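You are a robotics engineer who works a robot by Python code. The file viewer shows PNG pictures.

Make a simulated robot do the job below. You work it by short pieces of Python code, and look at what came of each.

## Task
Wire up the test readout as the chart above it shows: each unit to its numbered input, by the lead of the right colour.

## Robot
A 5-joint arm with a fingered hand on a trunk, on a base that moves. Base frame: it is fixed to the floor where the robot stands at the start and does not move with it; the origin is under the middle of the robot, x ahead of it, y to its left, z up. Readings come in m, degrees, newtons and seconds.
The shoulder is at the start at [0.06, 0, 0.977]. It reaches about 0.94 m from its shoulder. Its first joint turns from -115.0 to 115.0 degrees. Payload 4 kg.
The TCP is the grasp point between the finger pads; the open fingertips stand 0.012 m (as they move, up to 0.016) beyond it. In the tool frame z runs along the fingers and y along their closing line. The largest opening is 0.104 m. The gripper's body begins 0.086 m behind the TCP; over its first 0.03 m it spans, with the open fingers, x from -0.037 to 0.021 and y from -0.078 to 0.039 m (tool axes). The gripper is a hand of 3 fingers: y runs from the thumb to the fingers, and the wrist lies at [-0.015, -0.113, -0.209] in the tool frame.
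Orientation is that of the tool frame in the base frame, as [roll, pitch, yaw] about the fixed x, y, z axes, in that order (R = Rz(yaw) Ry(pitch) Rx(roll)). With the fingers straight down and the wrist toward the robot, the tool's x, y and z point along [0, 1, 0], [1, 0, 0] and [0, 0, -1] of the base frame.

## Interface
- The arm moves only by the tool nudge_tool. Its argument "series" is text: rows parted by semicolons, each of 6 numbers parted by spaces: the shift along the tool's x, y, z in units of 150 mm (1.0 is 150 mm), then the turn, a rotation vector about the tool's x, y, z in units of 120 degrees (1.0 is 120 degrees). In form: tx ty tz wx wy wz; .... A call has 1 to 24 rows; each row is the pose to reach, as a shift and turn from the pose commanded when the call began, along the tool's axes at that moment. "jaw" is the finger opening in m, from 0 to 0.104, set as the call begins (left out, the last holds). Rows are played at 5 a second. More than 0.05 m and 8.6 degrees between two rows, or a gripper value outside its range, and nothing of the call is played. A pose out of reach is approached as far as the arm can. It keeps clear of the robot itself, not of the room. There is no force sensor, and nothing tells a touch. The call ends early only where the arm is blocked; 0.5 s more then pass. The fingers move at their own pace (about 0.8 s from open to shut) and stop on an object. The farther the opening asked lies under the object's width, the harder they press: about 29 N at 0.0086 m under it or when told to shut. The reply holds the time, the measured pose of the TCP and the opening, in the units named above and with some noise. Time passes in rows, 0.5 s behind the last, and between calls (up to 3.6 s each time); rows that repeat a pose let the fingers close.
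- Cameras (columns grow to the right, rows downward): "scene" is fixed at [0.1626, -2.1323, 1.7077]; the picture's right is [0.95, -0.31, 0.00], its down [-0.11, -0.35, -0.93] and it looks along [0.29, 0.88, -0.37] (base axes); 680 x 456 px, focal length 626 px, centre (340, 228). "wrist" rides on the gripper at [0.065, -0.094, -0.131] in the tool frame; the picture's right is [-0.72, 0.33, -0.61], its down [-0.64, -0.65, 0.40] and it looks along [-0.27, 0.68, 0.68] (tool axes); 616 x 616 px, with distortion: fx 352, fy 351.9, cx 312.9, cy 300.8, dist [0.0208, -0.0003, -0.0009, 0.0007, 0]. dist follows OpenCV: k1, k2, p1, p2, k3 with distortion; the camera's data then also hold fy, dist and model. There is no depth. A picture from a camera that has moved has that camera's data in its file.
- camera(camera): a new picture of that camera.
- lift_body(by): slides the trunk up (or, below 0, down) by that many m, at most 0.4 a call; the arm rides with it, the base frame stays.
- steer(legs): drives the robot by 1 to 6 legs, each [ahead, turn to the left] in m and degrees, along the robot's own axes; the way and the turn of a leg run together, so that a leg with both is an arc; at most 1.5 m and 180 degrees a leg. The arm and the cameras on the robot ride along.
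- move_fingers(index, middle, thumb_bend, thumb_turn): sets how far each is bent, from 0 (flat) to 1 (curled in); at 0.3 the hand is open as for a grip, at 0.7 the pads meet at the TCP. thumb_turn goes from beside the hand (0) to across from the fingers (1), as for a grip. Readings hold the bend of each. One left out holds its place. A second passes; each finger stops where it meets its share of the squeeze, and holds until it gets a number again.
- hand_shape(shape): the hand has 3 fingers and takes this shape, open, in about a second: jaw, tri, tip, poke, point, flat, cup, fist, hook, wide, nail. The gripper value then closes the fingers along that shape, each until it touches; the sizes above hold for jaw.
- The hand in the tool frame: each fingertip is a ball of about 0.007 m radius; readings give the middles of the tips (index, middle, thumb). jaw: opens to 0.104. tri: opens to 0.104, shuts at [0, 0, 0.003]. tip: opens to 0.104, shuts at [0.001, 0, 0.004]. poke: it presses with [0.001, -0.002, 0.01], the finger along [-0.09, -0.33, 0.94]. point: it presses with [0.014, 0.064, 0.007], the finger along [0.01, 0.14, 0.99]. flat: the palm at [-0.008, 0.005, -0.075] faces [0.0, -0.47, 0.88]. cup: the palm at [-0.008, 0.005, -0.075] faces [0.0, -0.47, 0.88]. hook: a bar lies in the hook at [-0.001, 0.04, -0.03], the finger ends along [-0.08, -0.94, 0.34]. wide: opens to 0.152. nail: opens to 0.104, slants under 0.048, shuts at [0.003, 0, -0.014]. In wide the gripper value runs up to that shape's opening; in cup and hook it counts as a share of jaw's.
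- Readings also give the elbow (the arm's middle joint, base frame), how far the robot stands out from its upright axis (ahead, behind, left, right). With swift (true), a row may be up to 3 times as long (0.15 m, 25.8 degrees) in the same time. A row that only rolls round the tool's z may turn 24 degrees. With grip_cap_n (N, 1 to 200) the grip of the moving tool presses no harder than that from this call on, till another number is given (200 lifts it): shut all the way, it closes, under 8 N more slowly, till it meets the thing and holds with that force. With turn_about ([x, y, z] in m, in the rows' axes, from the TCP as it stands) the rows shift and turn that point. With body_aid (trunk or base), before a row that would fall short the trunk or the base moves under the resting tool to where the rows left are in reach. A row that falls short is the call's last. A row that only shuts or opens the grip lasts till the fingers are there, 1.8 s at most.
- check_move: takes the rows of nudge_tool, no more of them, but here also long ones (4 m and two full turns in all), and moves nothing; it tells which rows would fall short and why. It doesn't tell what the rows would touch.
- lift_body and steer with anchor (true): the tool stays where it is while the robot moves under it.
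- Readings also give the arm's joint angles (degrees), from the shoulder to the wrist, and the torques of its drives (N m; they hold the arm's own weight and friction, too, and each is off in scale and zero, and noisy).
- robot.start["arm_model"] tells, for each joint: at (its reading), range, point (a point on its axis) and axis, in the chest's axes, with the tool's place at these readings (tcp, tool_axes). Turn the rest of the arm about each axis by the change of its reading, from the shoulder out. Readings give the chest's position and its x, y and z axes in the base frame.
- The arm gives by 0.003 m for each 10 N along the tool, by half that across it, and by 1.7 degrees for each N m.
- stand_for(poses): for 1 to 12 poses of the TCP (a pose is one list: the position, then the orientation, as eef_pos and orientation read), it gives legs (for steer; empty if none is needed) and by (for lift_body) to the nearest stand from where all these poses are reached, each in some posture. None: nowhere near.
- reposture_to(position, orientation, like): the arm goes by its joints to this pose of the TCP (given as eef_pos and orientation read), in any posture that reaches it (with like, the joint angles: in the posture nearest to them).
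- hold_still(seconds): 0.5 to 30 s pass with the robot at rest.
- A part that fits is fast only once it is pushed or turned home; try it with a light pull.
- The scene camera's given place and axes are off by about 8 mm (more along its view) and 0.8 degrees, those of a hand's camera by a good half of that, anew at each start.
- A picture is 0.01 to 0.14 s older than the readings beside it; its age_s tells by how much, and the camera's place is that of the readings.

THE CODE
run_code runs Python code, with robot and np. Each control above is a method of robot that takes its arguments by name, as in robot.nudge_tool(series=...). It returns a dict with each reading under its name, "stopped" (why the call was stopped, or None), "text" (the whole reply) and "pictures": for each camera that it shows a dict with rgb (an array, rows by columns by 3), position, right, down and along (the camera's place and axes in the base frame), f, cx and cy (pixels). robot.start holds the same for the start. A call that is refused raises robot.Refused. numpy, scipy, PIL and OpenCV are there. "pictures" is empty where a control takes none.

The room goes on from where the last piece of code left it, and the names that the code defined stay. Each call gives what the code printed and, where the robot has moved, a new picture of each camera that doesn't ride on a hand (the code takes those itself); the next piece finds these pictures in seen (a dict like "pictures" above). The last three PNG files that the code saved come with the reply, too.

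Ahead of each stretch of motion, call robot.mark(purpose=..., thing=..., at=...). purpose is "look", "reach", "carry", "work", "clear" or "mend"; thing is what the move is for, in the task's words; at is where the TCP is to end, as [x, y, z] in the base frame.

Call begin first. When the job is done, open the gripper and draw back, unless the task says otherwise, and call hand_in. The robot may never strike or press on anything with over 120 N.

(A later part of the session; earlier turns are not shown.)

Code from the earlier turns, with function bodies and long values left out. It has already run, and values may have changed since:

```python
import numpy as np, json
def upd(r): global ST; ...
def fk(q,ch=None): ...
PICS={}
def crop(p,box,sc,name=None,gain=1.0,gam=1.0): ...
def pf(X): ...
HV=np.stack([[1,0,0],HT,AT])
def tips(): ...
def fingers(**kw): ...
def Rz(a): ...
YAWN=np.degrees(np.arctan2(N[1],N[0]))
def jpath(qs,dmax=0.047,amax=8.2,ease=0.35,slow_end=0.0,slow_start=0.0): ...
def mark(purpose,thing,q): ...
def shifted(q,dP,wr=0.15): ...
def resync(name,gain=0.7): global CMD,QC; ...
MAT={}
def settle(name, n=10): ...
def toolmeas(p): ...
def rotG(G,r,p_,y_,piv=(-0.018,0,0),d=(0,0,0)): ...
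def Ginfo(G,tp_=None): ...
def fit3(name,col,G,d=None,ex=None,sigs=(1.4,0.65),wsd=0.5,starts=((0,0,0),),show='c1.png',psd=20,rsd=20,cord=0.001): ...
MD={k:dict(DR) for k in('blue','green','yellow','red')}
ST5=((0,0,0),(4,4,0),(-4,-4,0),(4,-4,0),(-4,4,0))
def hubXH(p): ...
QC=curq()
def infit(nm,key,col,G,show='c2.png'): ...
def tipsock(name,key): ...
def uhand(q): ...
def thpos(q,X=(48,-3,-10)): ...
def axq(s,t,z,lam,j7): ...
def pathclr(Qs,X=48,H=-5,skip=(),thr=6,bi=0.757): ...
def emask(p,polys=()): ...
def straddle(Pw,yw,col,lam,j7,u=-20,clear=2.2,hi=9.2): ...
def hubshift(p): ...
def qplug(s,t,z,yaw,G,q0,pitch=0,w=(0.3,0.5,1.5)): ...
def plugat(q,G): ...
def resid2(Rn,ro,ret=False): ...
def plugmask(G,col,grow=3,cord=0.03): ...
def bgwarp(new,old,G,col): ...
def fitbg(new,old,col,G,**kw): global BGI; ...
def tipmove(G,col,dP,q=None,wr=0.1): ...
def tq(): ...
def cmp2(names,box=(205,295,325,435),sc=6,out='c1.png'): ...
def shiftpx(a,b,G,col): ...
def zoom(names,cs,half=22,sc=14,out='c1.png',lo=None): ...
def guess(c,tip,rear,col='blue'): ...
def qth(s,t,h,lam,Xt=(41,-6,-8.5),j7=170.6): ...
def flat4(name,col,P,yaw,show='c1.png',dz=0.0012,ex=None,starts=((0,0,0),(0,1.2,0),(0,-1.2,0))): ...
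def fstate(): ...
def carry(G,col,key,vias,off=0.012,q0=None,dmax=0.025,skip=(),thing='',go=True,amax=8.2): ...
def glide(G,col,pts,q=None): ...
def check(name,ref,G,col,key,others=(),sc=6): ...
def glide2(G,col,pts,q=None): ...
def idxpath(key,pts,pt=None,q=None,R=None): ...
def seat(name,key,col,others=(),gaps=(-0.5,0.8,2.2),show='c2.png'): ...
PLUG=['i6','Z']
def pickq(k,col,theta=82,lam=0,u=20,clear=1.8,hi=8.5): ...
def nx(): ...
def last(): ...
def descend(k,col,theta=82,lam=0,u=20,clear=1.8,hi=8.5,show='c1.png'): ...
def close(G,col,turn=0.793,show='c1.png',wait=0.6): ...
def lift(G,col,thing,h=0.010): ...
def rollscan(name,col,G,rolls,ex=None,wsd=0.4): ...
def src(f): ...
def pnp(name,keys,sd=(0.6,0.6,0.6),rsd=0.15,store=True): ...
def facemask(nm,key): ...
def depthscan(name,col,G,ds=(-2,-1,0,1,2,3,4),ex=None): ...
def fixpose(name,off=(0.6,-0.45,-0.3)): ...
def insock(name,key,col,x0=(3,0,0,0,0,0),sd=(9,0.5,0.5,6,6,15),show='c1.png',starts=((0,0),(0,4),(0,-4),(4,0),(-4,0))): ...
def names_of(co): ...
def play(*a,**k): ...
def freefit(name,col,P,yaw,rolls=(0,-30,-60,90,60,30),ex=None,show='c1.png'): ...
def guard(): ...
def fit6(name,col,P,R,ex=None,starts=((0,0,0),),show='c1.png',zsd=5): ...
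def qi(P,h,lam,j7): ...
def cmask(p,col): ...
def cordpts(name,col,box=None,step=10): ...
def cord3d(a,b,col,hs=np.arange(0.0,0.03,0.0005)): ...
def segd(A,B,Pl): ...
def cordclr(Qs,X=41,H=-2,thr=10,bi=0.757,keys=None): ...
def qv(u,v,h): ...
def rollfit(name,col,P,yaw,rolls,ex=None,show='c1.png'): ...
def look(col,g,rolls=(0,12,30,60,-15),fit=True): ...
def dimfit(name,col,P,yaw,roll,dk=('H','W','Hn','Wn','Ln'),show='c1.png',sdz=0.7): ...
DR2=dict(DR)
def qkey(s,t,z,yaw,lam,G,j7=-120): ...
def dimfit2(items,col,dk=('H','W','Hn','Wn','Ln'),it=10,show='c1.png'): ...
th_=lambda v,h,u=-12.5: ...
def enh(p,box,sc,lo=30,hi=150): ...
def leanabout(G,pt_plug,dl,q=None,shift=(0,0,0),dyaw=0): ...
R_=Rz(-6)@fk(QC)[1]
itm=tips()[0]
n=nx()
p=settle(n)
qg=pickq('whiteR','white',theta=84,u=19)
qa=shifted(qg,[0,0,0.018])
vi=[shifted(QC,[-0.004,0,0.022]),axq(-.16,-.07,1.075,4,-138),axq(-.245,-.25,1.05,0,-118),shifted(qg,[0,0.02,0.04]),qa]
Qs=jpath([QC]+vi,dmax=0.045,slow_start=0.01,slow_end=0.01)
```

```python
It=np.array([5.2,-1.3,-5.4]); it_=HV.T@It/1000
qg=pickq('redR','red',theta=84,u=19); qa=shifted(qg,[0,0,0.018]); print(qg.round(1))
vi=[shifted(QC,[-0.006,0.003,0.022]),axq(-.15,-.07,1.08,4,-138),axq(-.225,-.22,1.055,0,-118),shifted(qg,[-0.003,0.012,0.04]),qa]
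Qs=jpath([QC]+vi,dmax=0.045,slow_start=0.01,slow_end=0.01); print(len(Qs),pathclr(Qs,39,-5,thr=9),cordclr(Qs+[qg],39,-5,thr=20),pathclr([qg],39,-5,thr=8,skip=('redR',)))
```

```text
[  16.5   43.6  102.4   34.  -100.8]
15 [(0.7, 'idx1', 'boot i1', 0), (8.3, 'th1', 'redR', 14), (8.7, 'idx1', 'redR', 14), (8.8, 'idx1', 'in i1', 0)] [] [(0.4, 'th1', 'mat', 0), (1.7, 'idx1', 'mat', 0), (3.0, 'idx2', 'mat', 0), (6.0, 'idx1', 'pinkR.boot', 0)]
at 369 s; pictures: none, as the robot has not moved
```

```python
mark('reach','red lead, right plug',qg); play(Qs); n=nx(); p=settle(n); print(fstate(),hubXH(p)); G,MAT['redR']=flat4(n,'red',*MAT['redR'],show=None); crop(p,(0,0,616,616),1.5,'c1.png',gam=0.7);
```

```text
t 372.8 rows 15 stopped None | err mm [-0.3  0.4 -0.2] deg [-0.01 -0.1  -0.16] | q [  16.4   41.1  103.    35.8 -100.6] gap 0.0197
([0.75, 1.0, 0.74, 0.75], [[5.1, -2.2, -4.8], [39.3, -6.9, -8.3]]) [40.5 -6. ]
flat [-0.2223 -0.3744] yaw -89.3 moved [-1.   0.4] 0.3 rms 13.1
theta 83.5 nose down 0.0 left side down 0.1 front XHD [ 18.8 -21.9  13.7] index [-18.   15.8  18.6] thumb [-17.2 -18.7  22. ]
at 373 s; pictures: scene, c1.png
```

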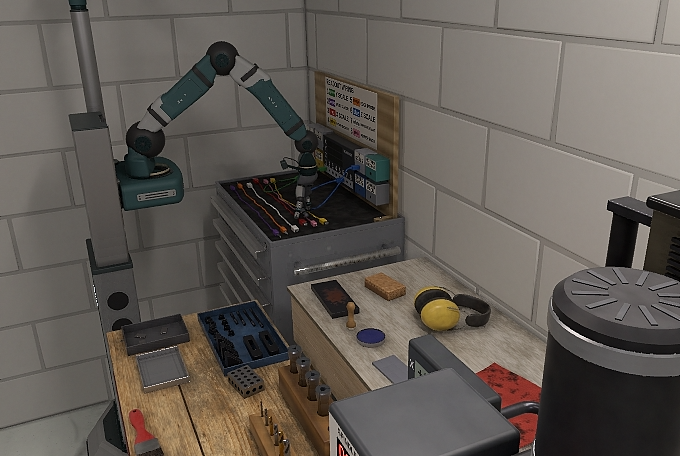

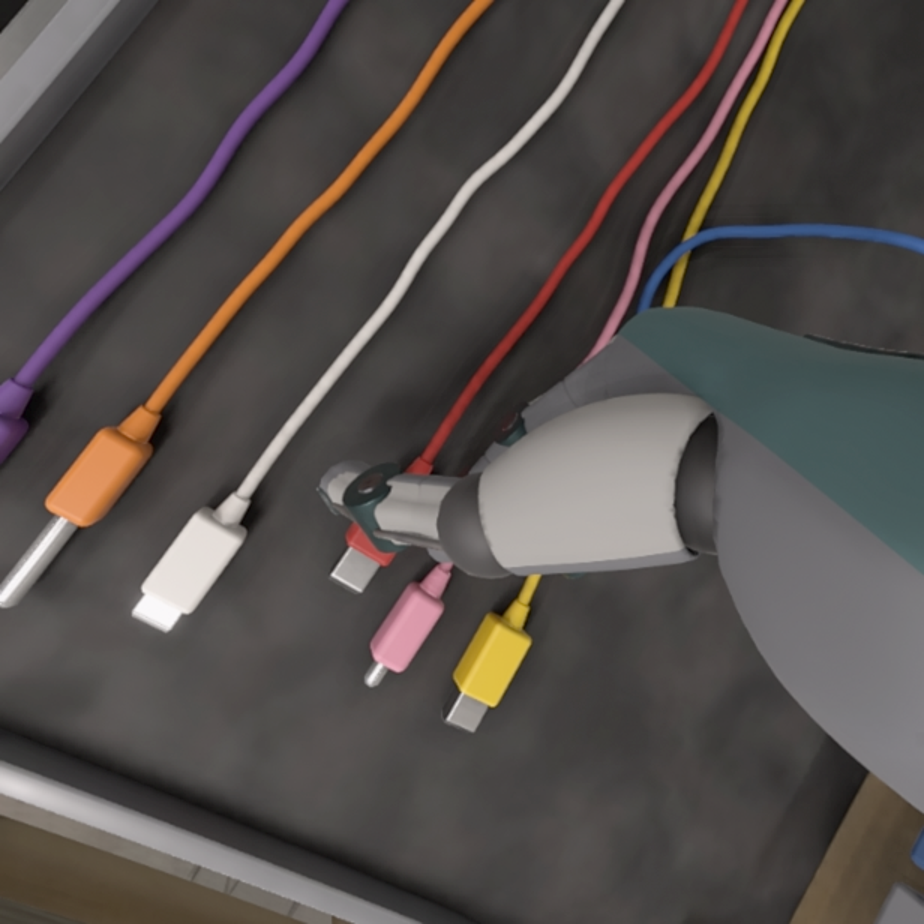

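```python
G=descend('redR','red',theta=84,u=19.5,clear=1.3,hi=8.6,show=None)
G=close(G,'red',turn=0.795)
```

```text
[  16.3   43.5  102.6   33.9 -100.9] [(0.3, 'idx1', 'redR', 2), (1.5, 'th1', 'mat', 3), (1.8, 'idx1', 'mat', 3)]
t 373.8 rows 4 stopped None | err mm [ 0.1 -0.2  0.2] deg [-0.01 -0.05  0.08] | q [  16.4   43.3  102.7   33.9 -101.1] gap 0.0197
[  1.04 -20.18  -5.06  -0.29  -0.2 ] ([0.75, 1.0, 0.74, 0.75], [[5.1, -2.2, -4.8], [39.3, -6.9, -8.3]])
settled after 2
flat [-0.2225 -0.3742] yaw -89.3 moved [-0.3 -0.2] 0.0 rms 11.5
theta 84.1 nose down 0.0 left side down 0.1 front XHD [ 19.  -21.9  -4. ] index [-18.1  15.9   0.9] thumb [-17.  -18.6   4.3]
[40.6 -6. ]
bend [0.75, 1.0, 0.68, 0.82] stopped None gap 0.0127 
 tips tool [[4.6, -3.6, -4.0], [-10.1, -6.6, -56.5], [32.8, -8.1, -1.6]] 
 XHD [[4.6, -0.5, -5.4], [-10.1, 28.7, -49.1], [32.8, -5.5, -6.2]]
([0.75, 1.0, 0.72, 0.81], [[5.7, -0.1, -5.6], [32.2, -4.0, -5.6]]) [  0.98 -19.08  -4.78  -0.18  -0.16]
settled after 3
hub [33.4 -6.9]
fit3 [-0.1  0.7 -0.3  2.9  3.5  4.3] sd [0.1 0.1 0.3 0.5 0.4 0.2] rms 12.19 [(np.float64(12.19), [0.1, 2.4, 3.7]), (np.float64(12.41), [-3.3, 1.3, 3.5])]
theta 83.0 nose down 3.5 left side down -2.8 front XHD [ 16.  -20.5  -2.6] index [-19.1  12.8   1.2] thumb [-18.5 -14.    2.7]
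at 376 s; pictures: scene, c1.png
```

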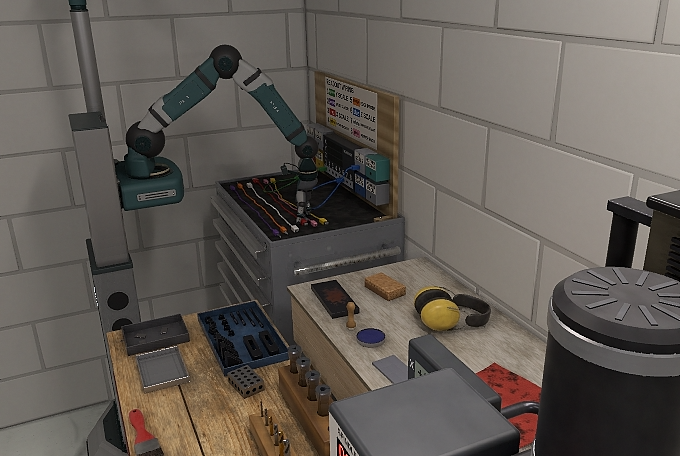

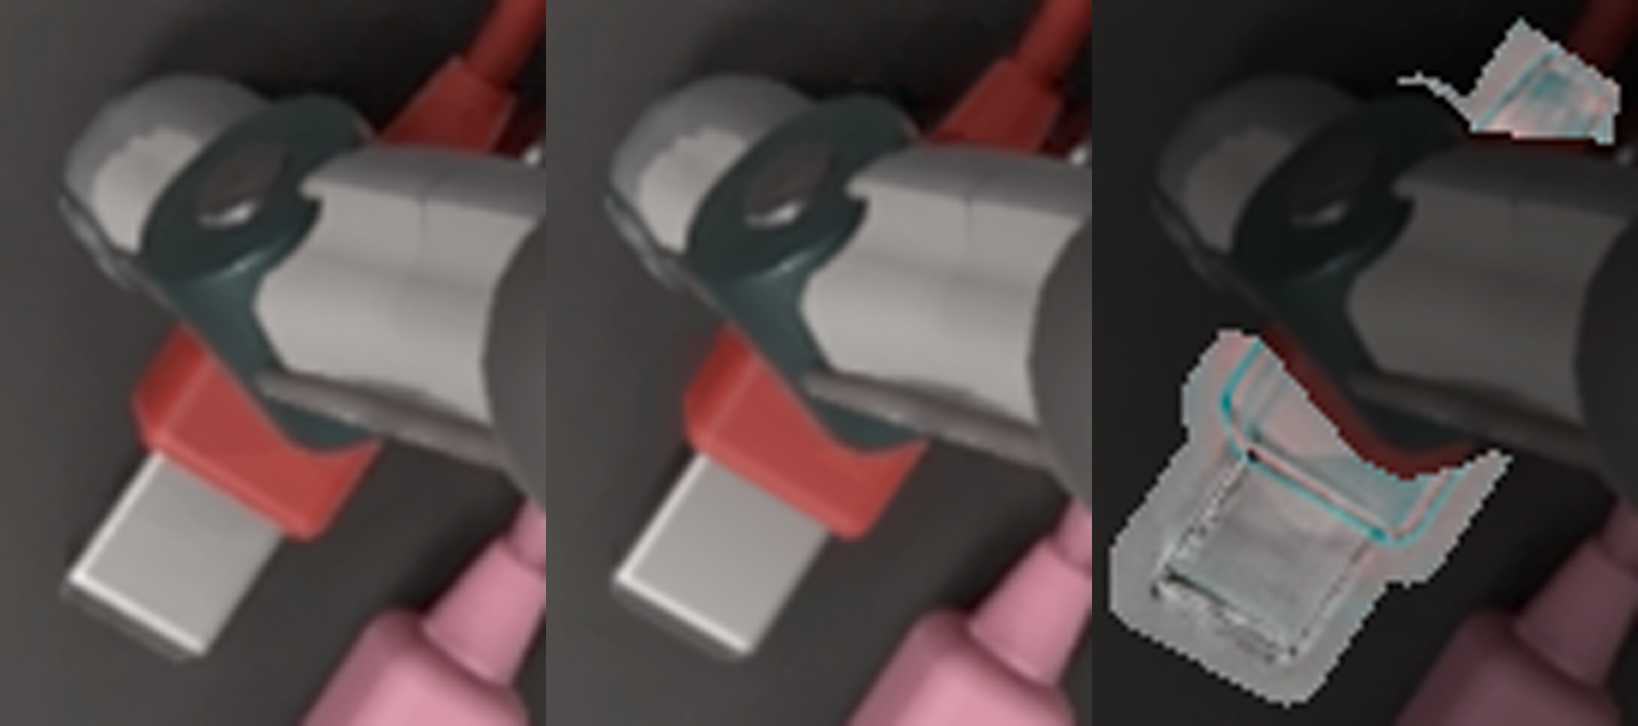

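```python
Pt,Rt=toolmeas(PICS[last()]); G,_=flat4(last(),'red',Pt+Rt@G[0],YAWN-88.5,show=None); Gm=G
def lift(G,col,thing,h=0.010,show=True):
    ref=last(); qa=shifted(QC,[0,0,h]); mark('carry',thing,qa); play(jpath([QC,qa],dmax=0.005)); n=nx(); p=settle(n)
    print(fstate(),'hub',hubXH(p),'slip',shiftpx(ref,n,G,col)); G2=fit3(n,col,G,starts=ST5[:3],show=None,psd=3,rsd=6,wsd=0.4)
    if show: cmp2([ref,n],out='c2.png',box=(195,290,325,435),sc=4)
    return G2
G=lift(G,'red','red lead, right plug')
```

```text
flat [-0.22   -0.3724] yaw -89.1 moved [-0.2 -0.5] -0.6 rms 11.9
theta 84.0 nose down -0.0 left side down 0.0 front XHD [ 16.5 -20.3  -3.9] index [-19.   12.9   1.7] thumb [-17.8 -13.9   1.7]
t 376.7 rows 4 stopped None | err mm [-0.4 -0.7 -0.3] deg [ 0.   -0.05  0.13] | q [  16.3   42.1  103.    34.9 -101.1] gap 0.0127
settled after 3
([0.75, 1.0, 0.74, 0.82], [[5.7, -0.1, -5.6], [32.6, -2.8, -5.7]]) hub [33.4 -6.9] slip [[-0.8, 0.4], [-1.0, -1.0]]
fit3 [-0.7 -0.  -0.4  2.4  5.4 -0.8] sd [0.1 0.1 0.2 0.5 0.4 0.2] rms 12.30 [(np.float64(12.32), [-0.9, 4.7, -1.4]), (np.float64(12.69), [-3.8, -1.0, -2.4])]
theta 84.7 nose down 5.3 left side down -2.4 front XHD [ 16.9 -19.5  -1.9] index [-18.6  13.    1.4] thumb [-18.4 -14.    2.8]
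at 377 s; pictures: scene, c2.png
```

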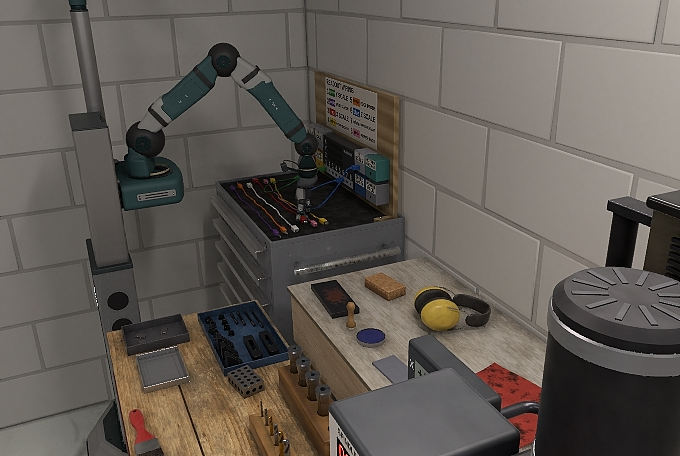

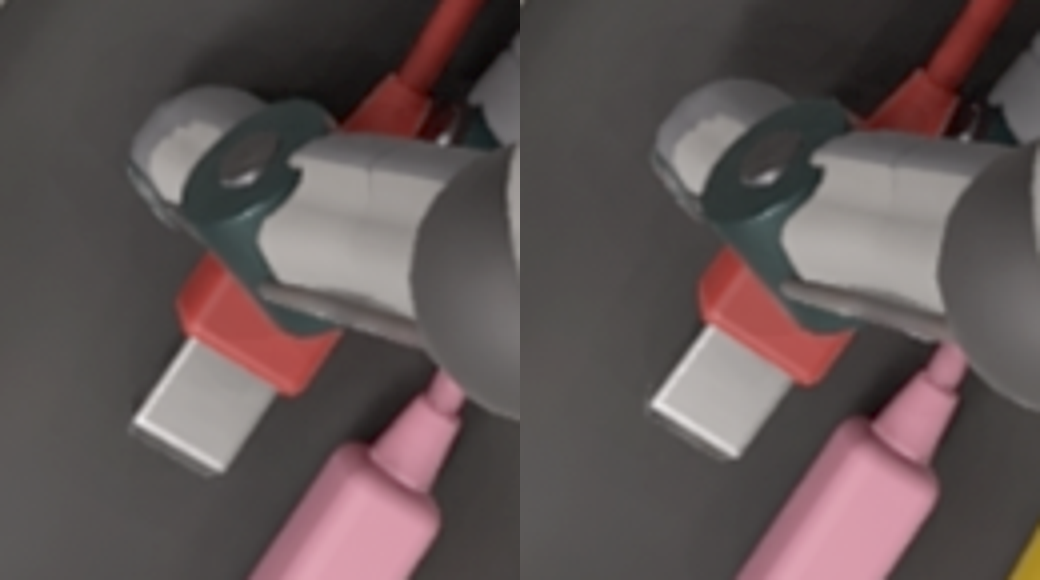

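```python
G=rotG(Gm,0,1.0,-2.0,d=(-0.85,-0.2,-0.2)); Ginfo(G); MAT.pop('redR')
Qs=carry(G,'red','i3',[(-.23,-.35,1.03,-80),(-.225,-.245,1.085,-50),(-.16,-.13,1.065,-14),(-.075,-.098,1.034,0)],off=0.010,thing='red lead, right plug',go=False,dmax=0.03); print(cordclr(Qs,33,-4,thr=15))
mark('carry','red lead, right plug',Qs[-1]); play(Qs); print(fstate())
n=nx(); p=settle(n); pnp(n,['i2','i3','i4','i5']); G2=infit(n,'i3','red',G); crop(p,(0,0,616,616),1.5,'c1.png',gam=0.7);
```

```text
theta 86.0 nose down 1.0 left side down 0.0 front XHD [ 17.5 -19.5  -3.4] index [-18.6  13.1   1.8] thumb [-17.8 -13.9   2. ]
(-0.23, -0.35, 1.03, -80) [  13.6   32.1  109.9   37.1 -109.5] [0.8 0.6 0. ]
(-0.225, -0.245, 1.085, -50) [  -0.2   20.5  117.6   40.8 -125.7] [0.8 0.3 0. ]
(-0.16, -0.13, 1.065, -14) [ -12.6   28.   109.7   41.3 -149.3] [0.4 0.1 0. ]
(-0.075, -0.098, 1.034, 0) [ -13.    41.4   92.    45.7 -162.9] [0.2 0.  0. ]
i3 [ -11.9   49.2   77.8   52.  -163.9] [0.2 0.  0. ]
18 []
[]
t 380.8 rows 18 stopped None | err mm [-0.3  0.9  0.5] deg [ 0.04 -0.16  0.13] | q [ -12.    49.    78.    51.8 -164. ] gap 0.0127
([0.75, 1.0, 0.75, 0.82], [[5.7, -0.1, -5.6], [32.6, -2.8, -5.7]])
settled after 2
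pnp [ 0.35 -0.45 -0.    0.02  0.   -0.01] res px [ 0.07 -0.08 -0.06  0.08 -0.12  0.05  0.08 -0.05]
fit3 [-0.1  0.1 -0.1 -0.6  1.9  0.8] sd [0.1 0.1 0.2 0.4 0.6 0.2] rms 12.29 []
theta 85.2 nose down 2.8 left side down 0.6 front XHD [ 17.1 -19.3  -2.7] index [-18.4  13.    2.1] thumb [-17.9 -14.    2. ]
tip - socket (s,t,z) mm [-9.8  1.4 -0.9] plug ypr [ 0.9  1.7 -0.3]
at 381 s; pictures: scene, c2.png, c1.png
```

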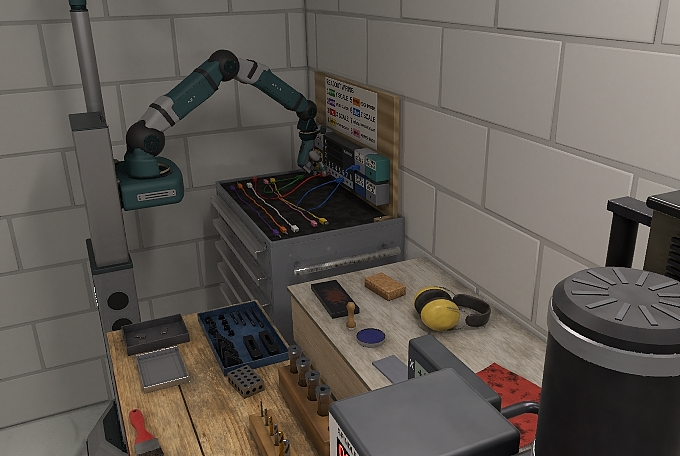

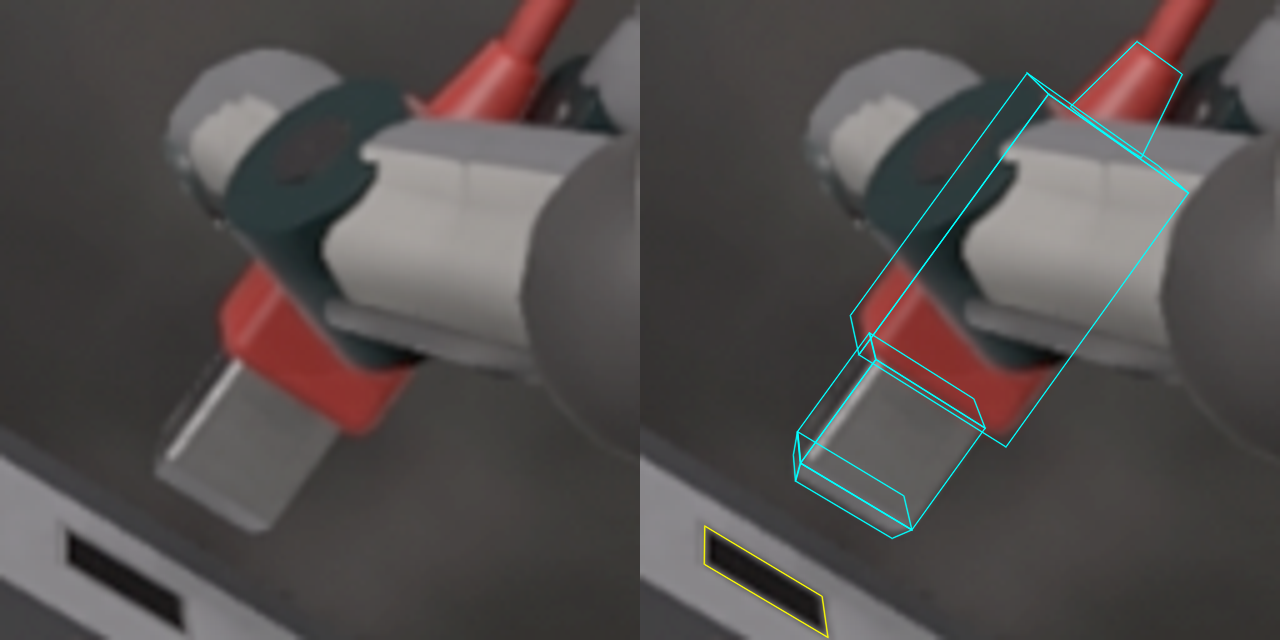

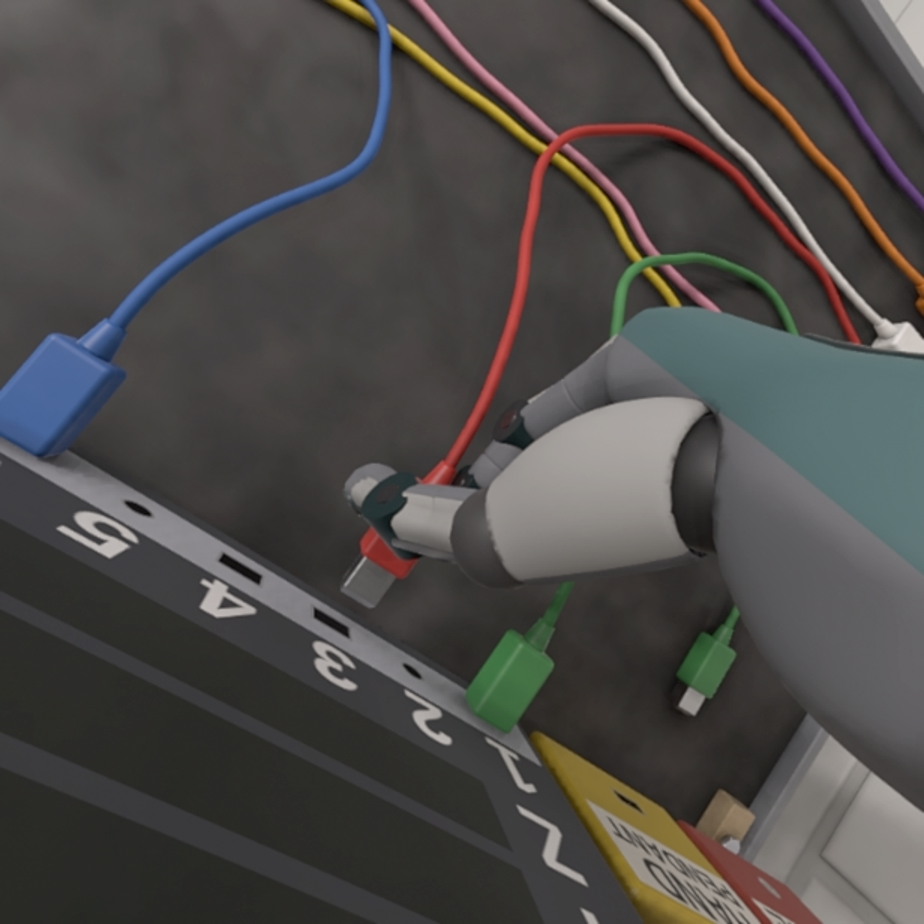

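```python
G=G2; ref=last(); Qs=glide2(G,'red',[(3,-1,0.3,-0.5),(6.5,-1.6,0.5,-0.9),(8.6,-1.6,0.5,-0.9),(10.2,-1.6,0.5,-0.9),(11.6,-1.6,0.5,-0.9),(13,-1.6,0.5,-0.9),(14.3,-1.6,0.5,-0.9)]); mark('work','red plug into input 3',Qs[-1]); play(Qs)
def chk(key,col,x0,ref,keys,sd=(9,0.5,0.5,6,4,15),sc=5):
    n=nx(); p=settle(n); pnp(n,keys); print(tq(),'axial %.1f N'%((abs(tq()[3])-0.28)/0.235),fstate(),hubXH(p))
    G2,x=insock(n,key,col,x0=x0,sd=sd,show=None,starts=((0,0),(3,0),(-3,0))); cmp2([ref,n],out='c1.png',box=(195,290,325,435),sc=sc); return G2,x
G2,x_=chk('i3','red',(3.3,0,0,0,0,0),ref,['i2','i4','i5'])
```

```text
t 382.5 rows 7 stopped None | err mm [-1.3  0.7  0.6] deg [ 0.04 -0.16  0.23] | q [ -11.6   51.2   73.8   53.8 -163.6] gap 0.0128
pnp [ 0.62 -0.7  -0.09  0.03  0.01  0.03] res px [ 0.06 -0.03 -0.22  0.06  0.12 -0.02]
[  1.52 -23.66  -7.33  -0.67  -0.24] axial 1.7 N ([0.75, 1.0, 0.75, 0.82], [[5.0, -0.3, -6.0], [33.6, -2.4, -5.2]]) [33.4 -6.2]
insock depth,t,z,roll,pitch,yaw [ 2.6 -0.   0.  -0.  -0.4  1.4] rms 15.79 [(103, [2.6, -0.1, -0.0, -0.6, -0.6, 1.3]), (2101, [2.7, 0.2, 0.0, -3.6, -1.3, 1.4])]
theta 83.9 nose down 0.7 left side down 0.3 front XHD [ 16.7 -18.4  -2.5] index [-16.8  13.5   3.3] thumb [-17.8 -15.1   2.3]
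at 383 s; pictures: scene, c1.png
```

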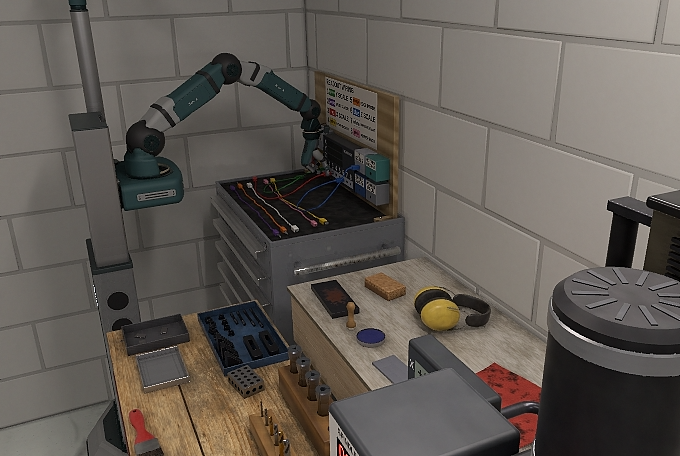

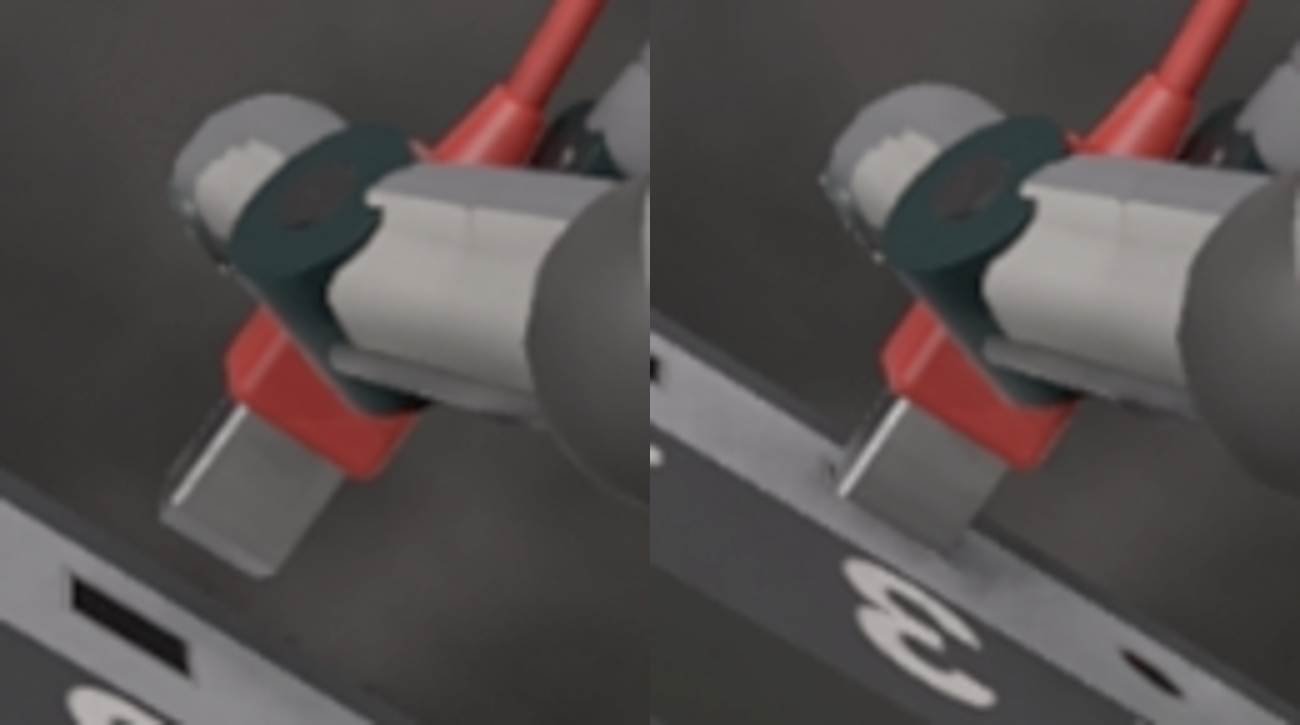

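```python
G=G2; ref=last(); fingers(thumb_turn=0.83); print(tq()); upd(robot.hold_still(seconds=1.0))
G2,x_=chk('i3','red',(2.6,0,0,0,0,0),ref,['i2','i4','i5'],sc=4)
```

```text
bend [0.74, 1.0, 0.74, 0.84] stopped None gap 0.0113 
 tips tool [[5.2, -3.1, -1.9], [-10.1, -6.6, -56.5], [31.6, -3.7, -2.2]] 
 XHD [[5.2, -1.3, -3.4], [-10.1, 28.7, -49.1], [31.6, -1.6, -4.0]]
[  0.68 -22.79  -7.26  -0.63  -0.21]
pnp [ 0.59 -0.73 -0.1   0.03  0.01  0.02] res px [ 0.06 -0.04 -0.21  0.06  0.11 -0.03]
[  0.69 -23.79  -7.26  -0.66  -0.25] axial 1.6 N ([0.75, 1.0, 0.74, 0.86], [[6.3, 0.1, -4.7], [33.3, -1.9, -4.7]]) [31.2 -6.3]
insock depth,t,z,roll,pitch,yaw [ 2.2  0.2  0.  -5.2 -3.1  3.4] rms 15.24 [(458, [2.2, 0.1, 0.0, -5.9, -3.2, 3.2]), (1672, [2.2, 0.1, 0.0, -5.4, -2.5, 3.4])]
theta 81.9 nose down -2.0 left side down 5.5 front XHD [ 16.6 -18.1  -2.2] index [-16.4  12.4   4.3] thumb [-18.3 -14.5   1.7]
at 384 s; pictures: scene, c1.png
```

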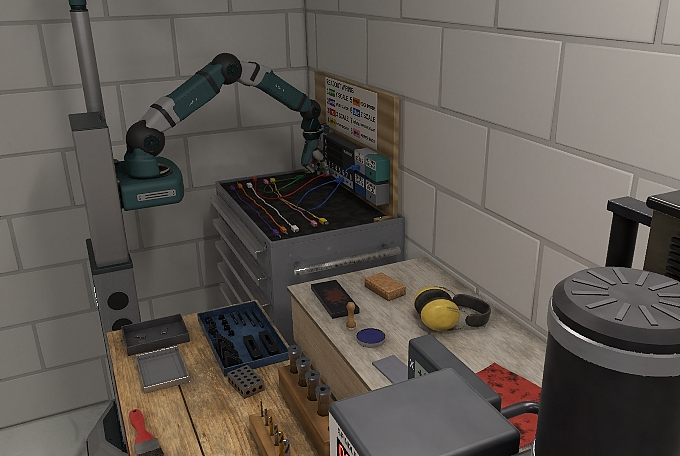

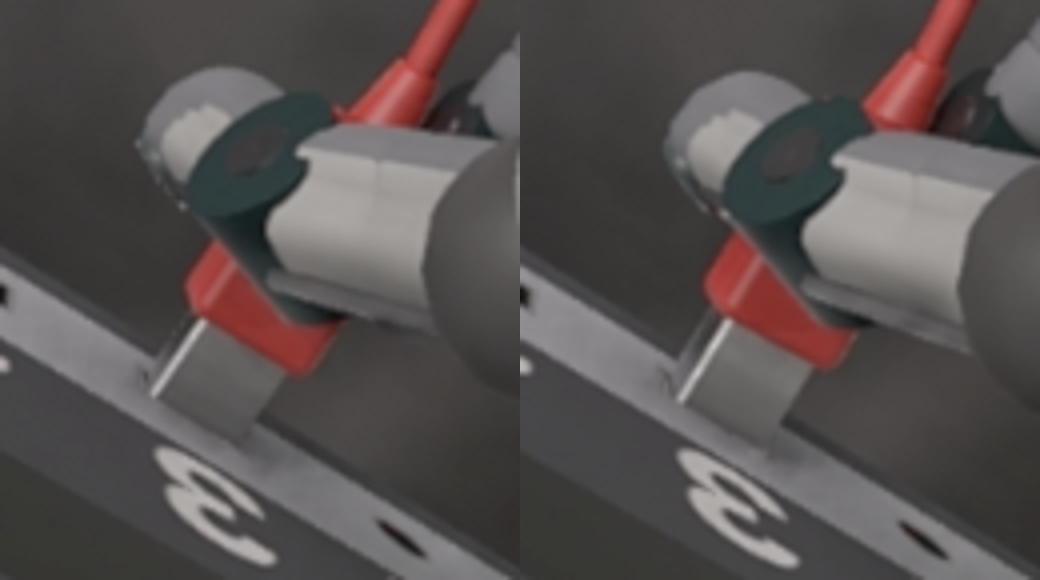

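```python
G=G2; ref=last(); Qs=[leanabout(G,(-17,0,3),dl,shift=s_,dyaw=y_) for dl,s_,y_ in ((3,(0.8,0.6,0.3),-1.2),(6,(1.5,1.2,0.8),-2.4),(9,(2.2,1.4,1.4),-3),(10,(3.2,1.4,1.8),-3),(10,(4.4,1.4,1.8),-3))]; play(Qs)
G2,x_=chk('i3','red',(4,0,0,-2,-1,0),ref,['i2','i4','i5'],sc=4)
```

```text
t 385.8 rows 5 stopped None | err mm [-2.9 -0.9  0.3] deg [ 0.07 -0.02 -0.26] | q [ -11.8   46.6   84.    38.3 -160.6] gap 0.0113
settled after 4
pnp [ 0.7  -0.57  0.07  0.03  0.   -0.02] res px [ 0.02  0.   -0.16  0.06  0.09 -0.04]
[  0.3  -23.54  -8.57  -1.32  -0.36] axial 4.4 N ([0.74, 1.0, 0.77, 0.87], [[5.7, -0.2, -5.0], [31.8, 0.4, -4.6]]) [29.9 -4.9]
insock depth,t,z,roll,pitch,yaw [ 2.7  0.2  0.  -3.9 -7.  -0.1] rms 18.71 [(379, [2.7, 0.2, 0.0, -4.2, -7.1, -0.2]), (718, [2.7, 0.2, -0.0, -4.3, -6.3, 0.1])]
theta 82.5 nose down 3.8 left side down 6.2 front XHD [ 16.7 -15.1   2.3] index [-13.8  12.1   7.8] thumb [-17.8 -13.5   4.2]
at 386 s; pictures: scene, c1.png
```

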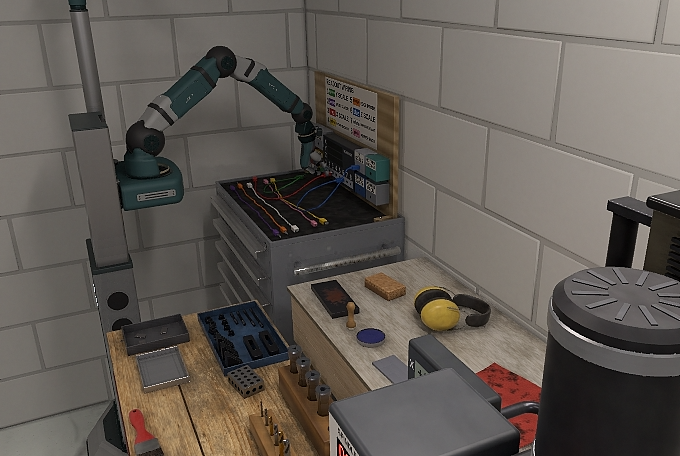

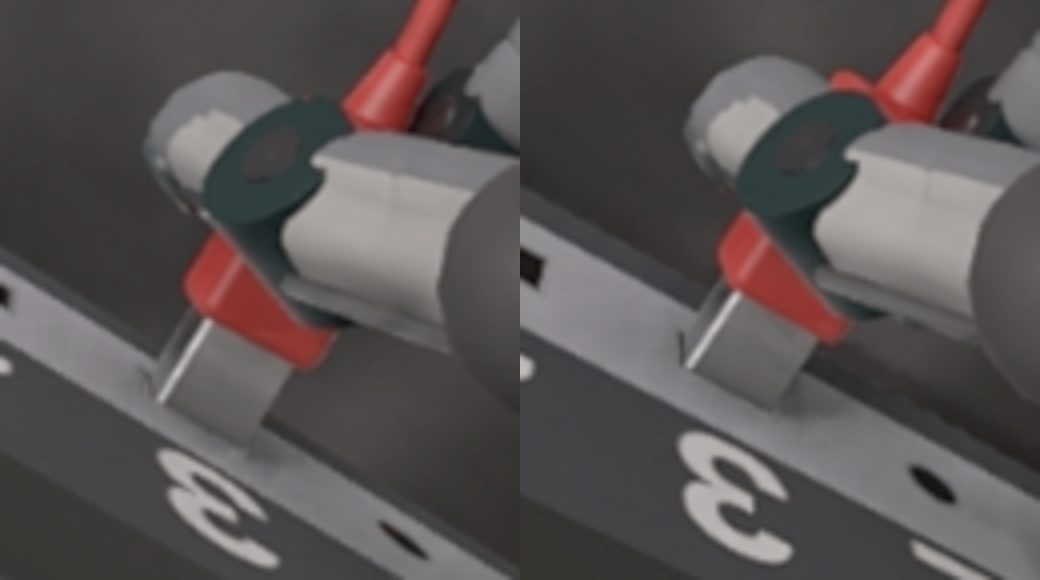

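```python
G=G2; ref=last(); Qs=[leanabout(G,(-16,0,3),0,shift=s_,dyaw=y_) for s_,y_ in (((0,-1.0,0),1),((0.2,-2.0,0.2),2),((0.9,-2.2,0.2),2))]; play(Qs)
G2,x_=chk('i3','red',(3.5,0,0,-2,-4,0),ref,['i2','i4','i5'],sc=4)
```

```text
t 386.6 rows 3 stopped None | err mm [-3.8  0.5 -0.3] deg [-0.01  0.19 -0.34] | q [ -11.5   46.5   84.2   38.4 -163. ] gap 0.0113
settled after 2
pnp [ 0.25 -0.67 -0.39 -0.01  0.01  0.03] res px [ 0.01 -0.08 -0.12  0.09  0.07 -0.03]
[  1.92 -23.09  -9.28  -1.45  -0.44] axial 5.0 N ([0.75, 1.0, 0.77, 0.87], [[5.7, -0.2, -5.0], [31.8, 0.4, -4.6]]) [30.  -5.5]
insock depth,t,z,roll,pitch,yaw [ 3.2  0.2  0.  -4.1 -5.2  2.9] rms 19.10 [(433, [3.2, 0.2, -0.0, -4.5, -4.9, 2.9]), (954, [3.2, 0.2, 0.0, -4.4, -4.5, 3.1])]
theta 81.6 nose down 5.6 left side down 5.7 front XHD [ 16.4 -15.4   1.8] index [-14.1  12.2   6.8] thumb [-18.4 -13.3   3.3]
at 387 s; pictures: scene, c1.png
```

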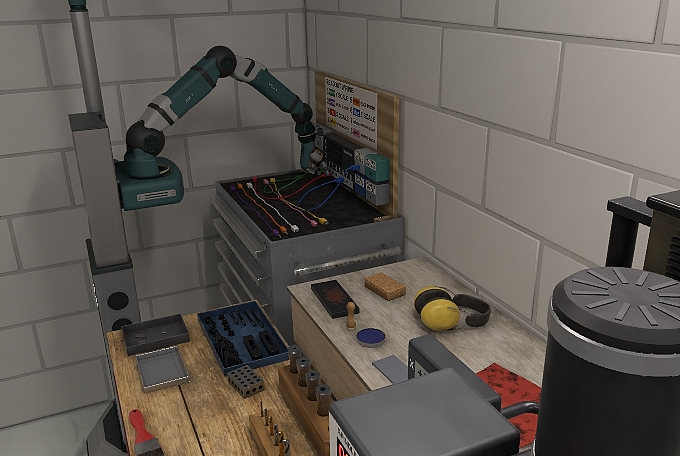

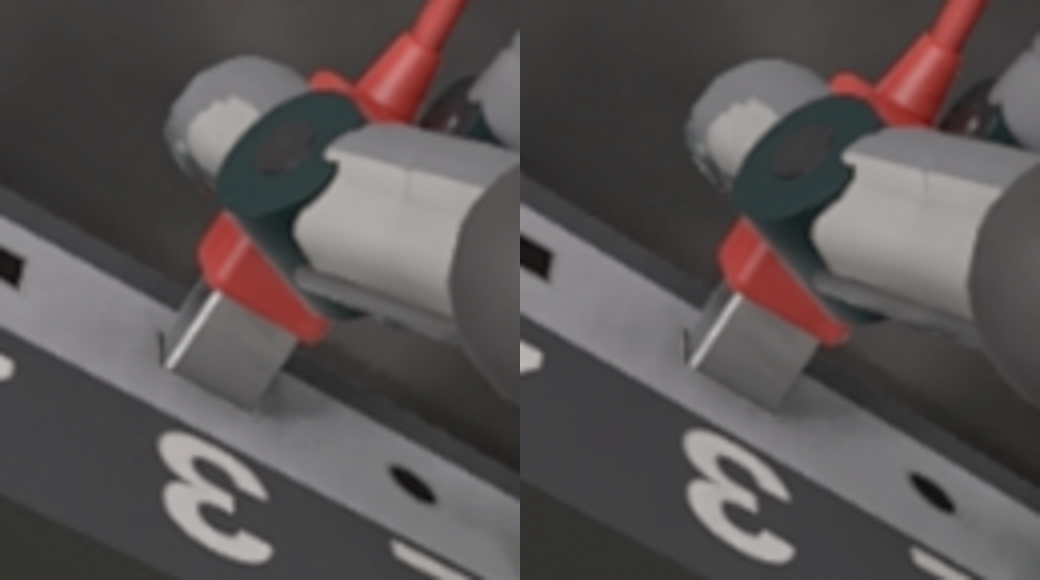

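```python
G=G2; ref=last(); Qs=[leanabout(G,(-16,0,3),dl,shift=s_,dyaw=y_) for dl,s_,y_ in ((-1,(0.4,0.3,0.4),-1.3),(-2,(1.0,0.6,0.8),-2.6),(-2,(1.8,0.5,0.8),-2.6),(-2,(2.6,0.4,0.8),-2.2))]; play(Qs)
G2,x_=chk('i3','red',(4.5,0,0,-2,-3,0),ref,['i2','i4','i5'],sc=4)
```

```text
t 387.6 rows 4 stopped None | err mm [-4.7  0.6  0.8] deg [-0.03  0.32 -0.37] | q [ -11.7   47.9   80.8   42.6 -160.4] gap 0.0113
pnp [-0.2  -0.99  0.19 -0.02 -0.01  0.03] res px [ 0.07 -0.07 -0.1   0.12  0.   -0.09]
[  2.55 -24.22 -10.45  -1.95  -0.45] axial 7.1 N ([0.74, 1.0, 0.77, 0.87], [[5.7, -0.2, -5.0], [31.8, 0.4, -4.6]]) [30.1 -5.1]
insock depth,t,z,roll,pitch,yaw [ 3.9  0.  -0.  -4.5 -4.2  0.7] rms 19.20 [(152, [3.9, 0.1, -0.0, -4.2, -4.2, 0.7]), (1639, [3.9, 0.2, 0.0, -4.6, -3.3, 1.1])]
theta 81.4 nose down 4.4 left side down 6.2 front XHD [ 16.3 -14.7   2.8] index [-13.4  11.9   8.1] thumb [-17.8 -13.6   4.5]
at 388 s; pictures: scene, c1.png
```

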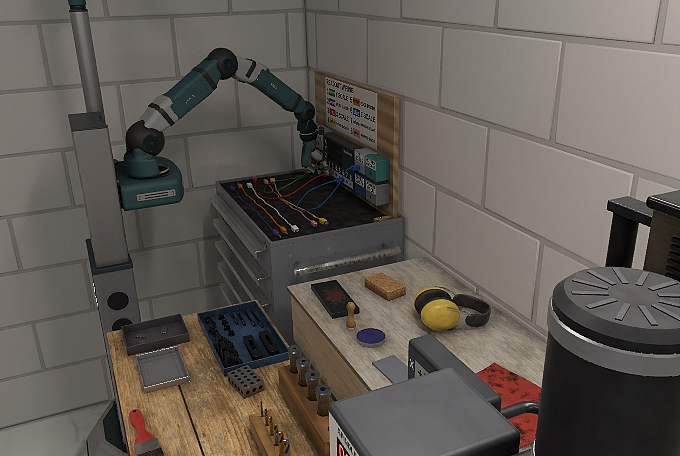

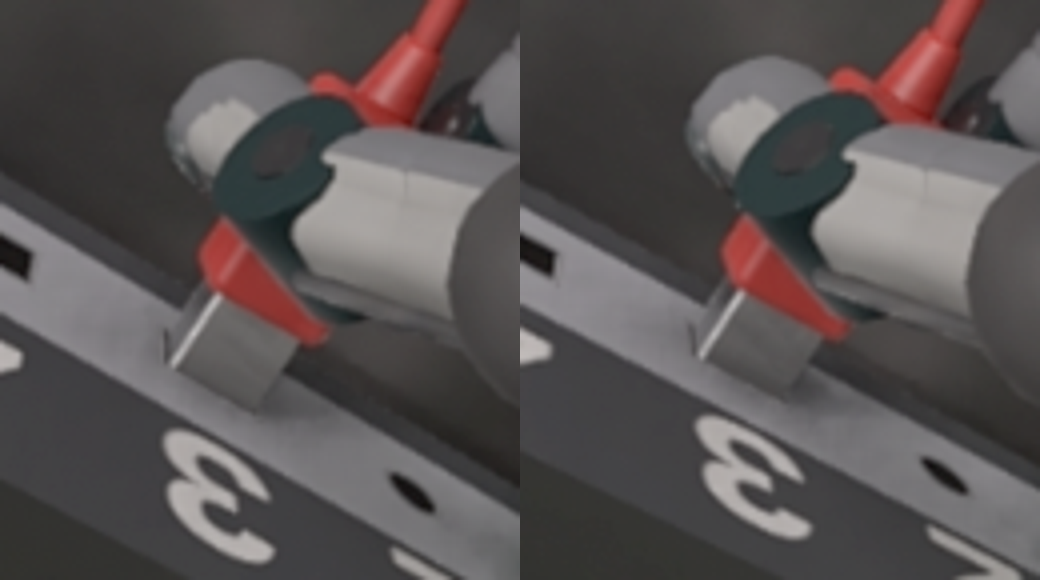

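```python
G=G2; ref=last(); Qs=[leanabout(G,(-16,0,3),0,shift=s_,dyaw=y_) for s_,y_ in (((0.4,-0.6,-0.2),1.6),((0.8,-0.8,-0.4),2.0),((1.2,0.2,-0.5),-0.5),((1.7,0.6,-0.6),-2.0),((2.2,-0.2,-0.6),0.5),((2.7,-0.7,-0.6),1.8),((3.2,0,-0.6),-0.5))]; play(Qs)
G2,x_=chk('i3','red',(6,0,0,-2,-3,0),ref,['i2','i4','i5'],sc=4)
```

```text
t 389.3 rows 7 stopped None | err mm [-5.1  0.4  1. ] deg [-0.08  0.15  0.03] | q [ -11.6   48.3   80.    42.9 -160.4] gap 0.0114
pnp [ 0.12 -0.84 -0.42 -0.03  0.    0.1 ] res px [ 0.03 -0.13 -0.13  0.11  0.05 -0.02]
[  2.69 -23.12 -10.75  -2.36  -0.49] axial 8.9 N ([0.74, 1.0, 0.77, 0.87], [[5.7, -0.2, -5.0], [31.8, 0.4, -4.6]]) [30.2 -5.3]
insock depth,t,z,roll,pitch,yaw [ 6.5  0.  -0.  -3.6 -3.1  1.1] rms 21.00 [(48, [6.5, -0.0, -0.0, -2.8, -2.6, 1.2]), (1756, [6.4, 0.0, 0.0, -3.8, -1.4, 1.6])]
theta 81.0 nose down 5.6 left side down 5.2 front XHD [ 16.1 -14.5   2.7] index [-13.2  11.9   7.6] thumb [-17.9 -13.6   4.4]
at 389 s; pictures: scene, c1.png
```

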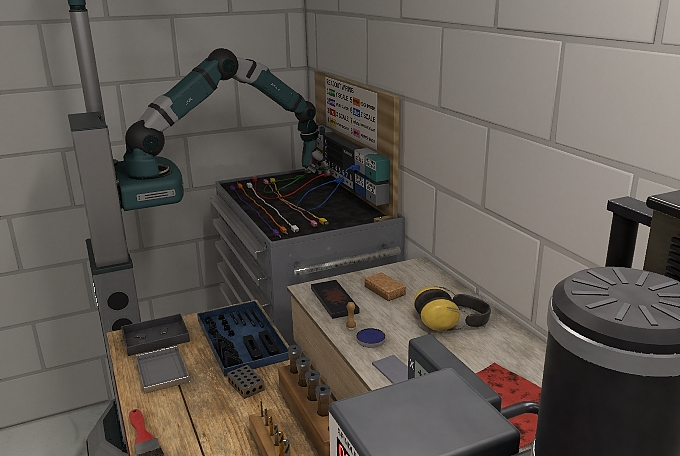

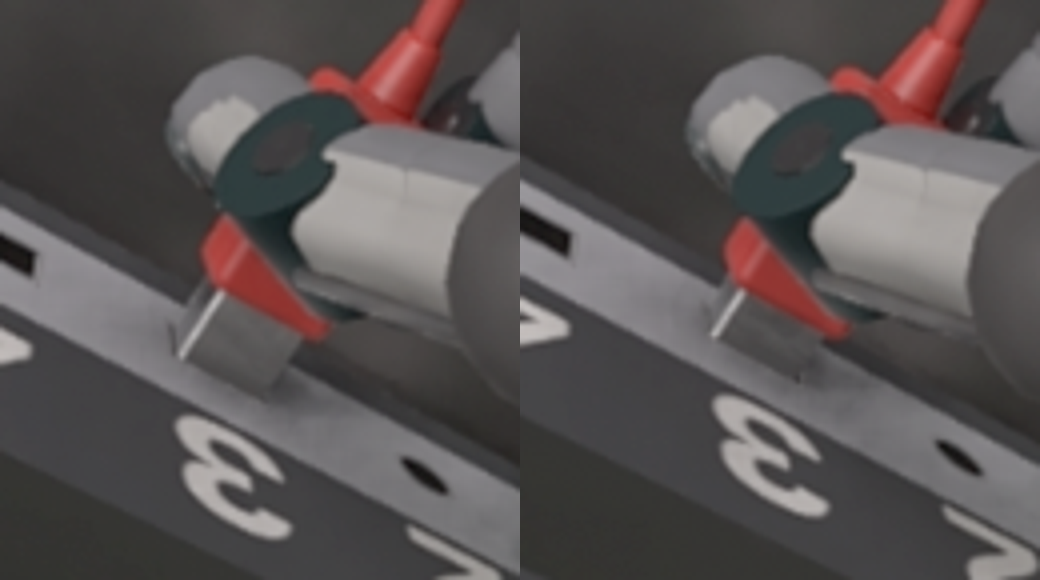

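```python
G=G2; ref=last(); Qs=[leanabout(G,(-16,0,3),0,shift=s_,dyaw=y_) for s_,y_ in (((1,0.4,-0.2),-1.2),((2,0,-0.3),0.3),((3,0.4,-0.4),-1.2),((4,0.2,-0.4),-0.3),((5.2,0.3,-0.4),-1.0),((6.4,0.3,-0.4),-0.8),((7.6,0.3,-0.4),-0.8))]; play(Qs)
G2,x_=chk('i3','red',(12,0,0,-2,-1,0),ref,['i2','i4','i5'],sd=(9,.3,.3,2,2,3),sc=4)
```

```text
t 390.9 rows 7 stopped None | err mm [-8.  -0.7  2.3] deg [-0.09  0.28 -0.26] | q [ -11.5   49.2   78.2   44.  -159.3] gap 0.0119
settled after 6
pnp [-0.46  0.06  0.21  0.02  0.    0.02] res px [ 0.11 -0.02 -0.15  0.04  0.07 -0.04]
[  4.34 -23.07 -12.44  -3.39  -0.68] axial 13.2 N ([0.74, 1.0, 0.78, 0.87], [[5.7, -0.0, -2.6], [31.0, 2.2, -2.4]]) [30.3 -4.3]
insock depth,t,z,roll,pitch,yaw [ 8.6 -0.1 -0.  -1.6 -1.3  0.1] rms 21.08 [(254, [8.6, -0.1, -0.0, -1.6, -1.1, 0.1]), (470, [8.6, -0.0, -0.0, -1.9, -1.0, 0.2])]
theta 80.9 nose down 7.3 left side down 3.3 front XHD [ 16.5 -12.5   3.2] index [-11.3  12.3   5.2] thumb [-17.4 -12.2   2.7]
at 391 s; pictures: scene, c1.png
```

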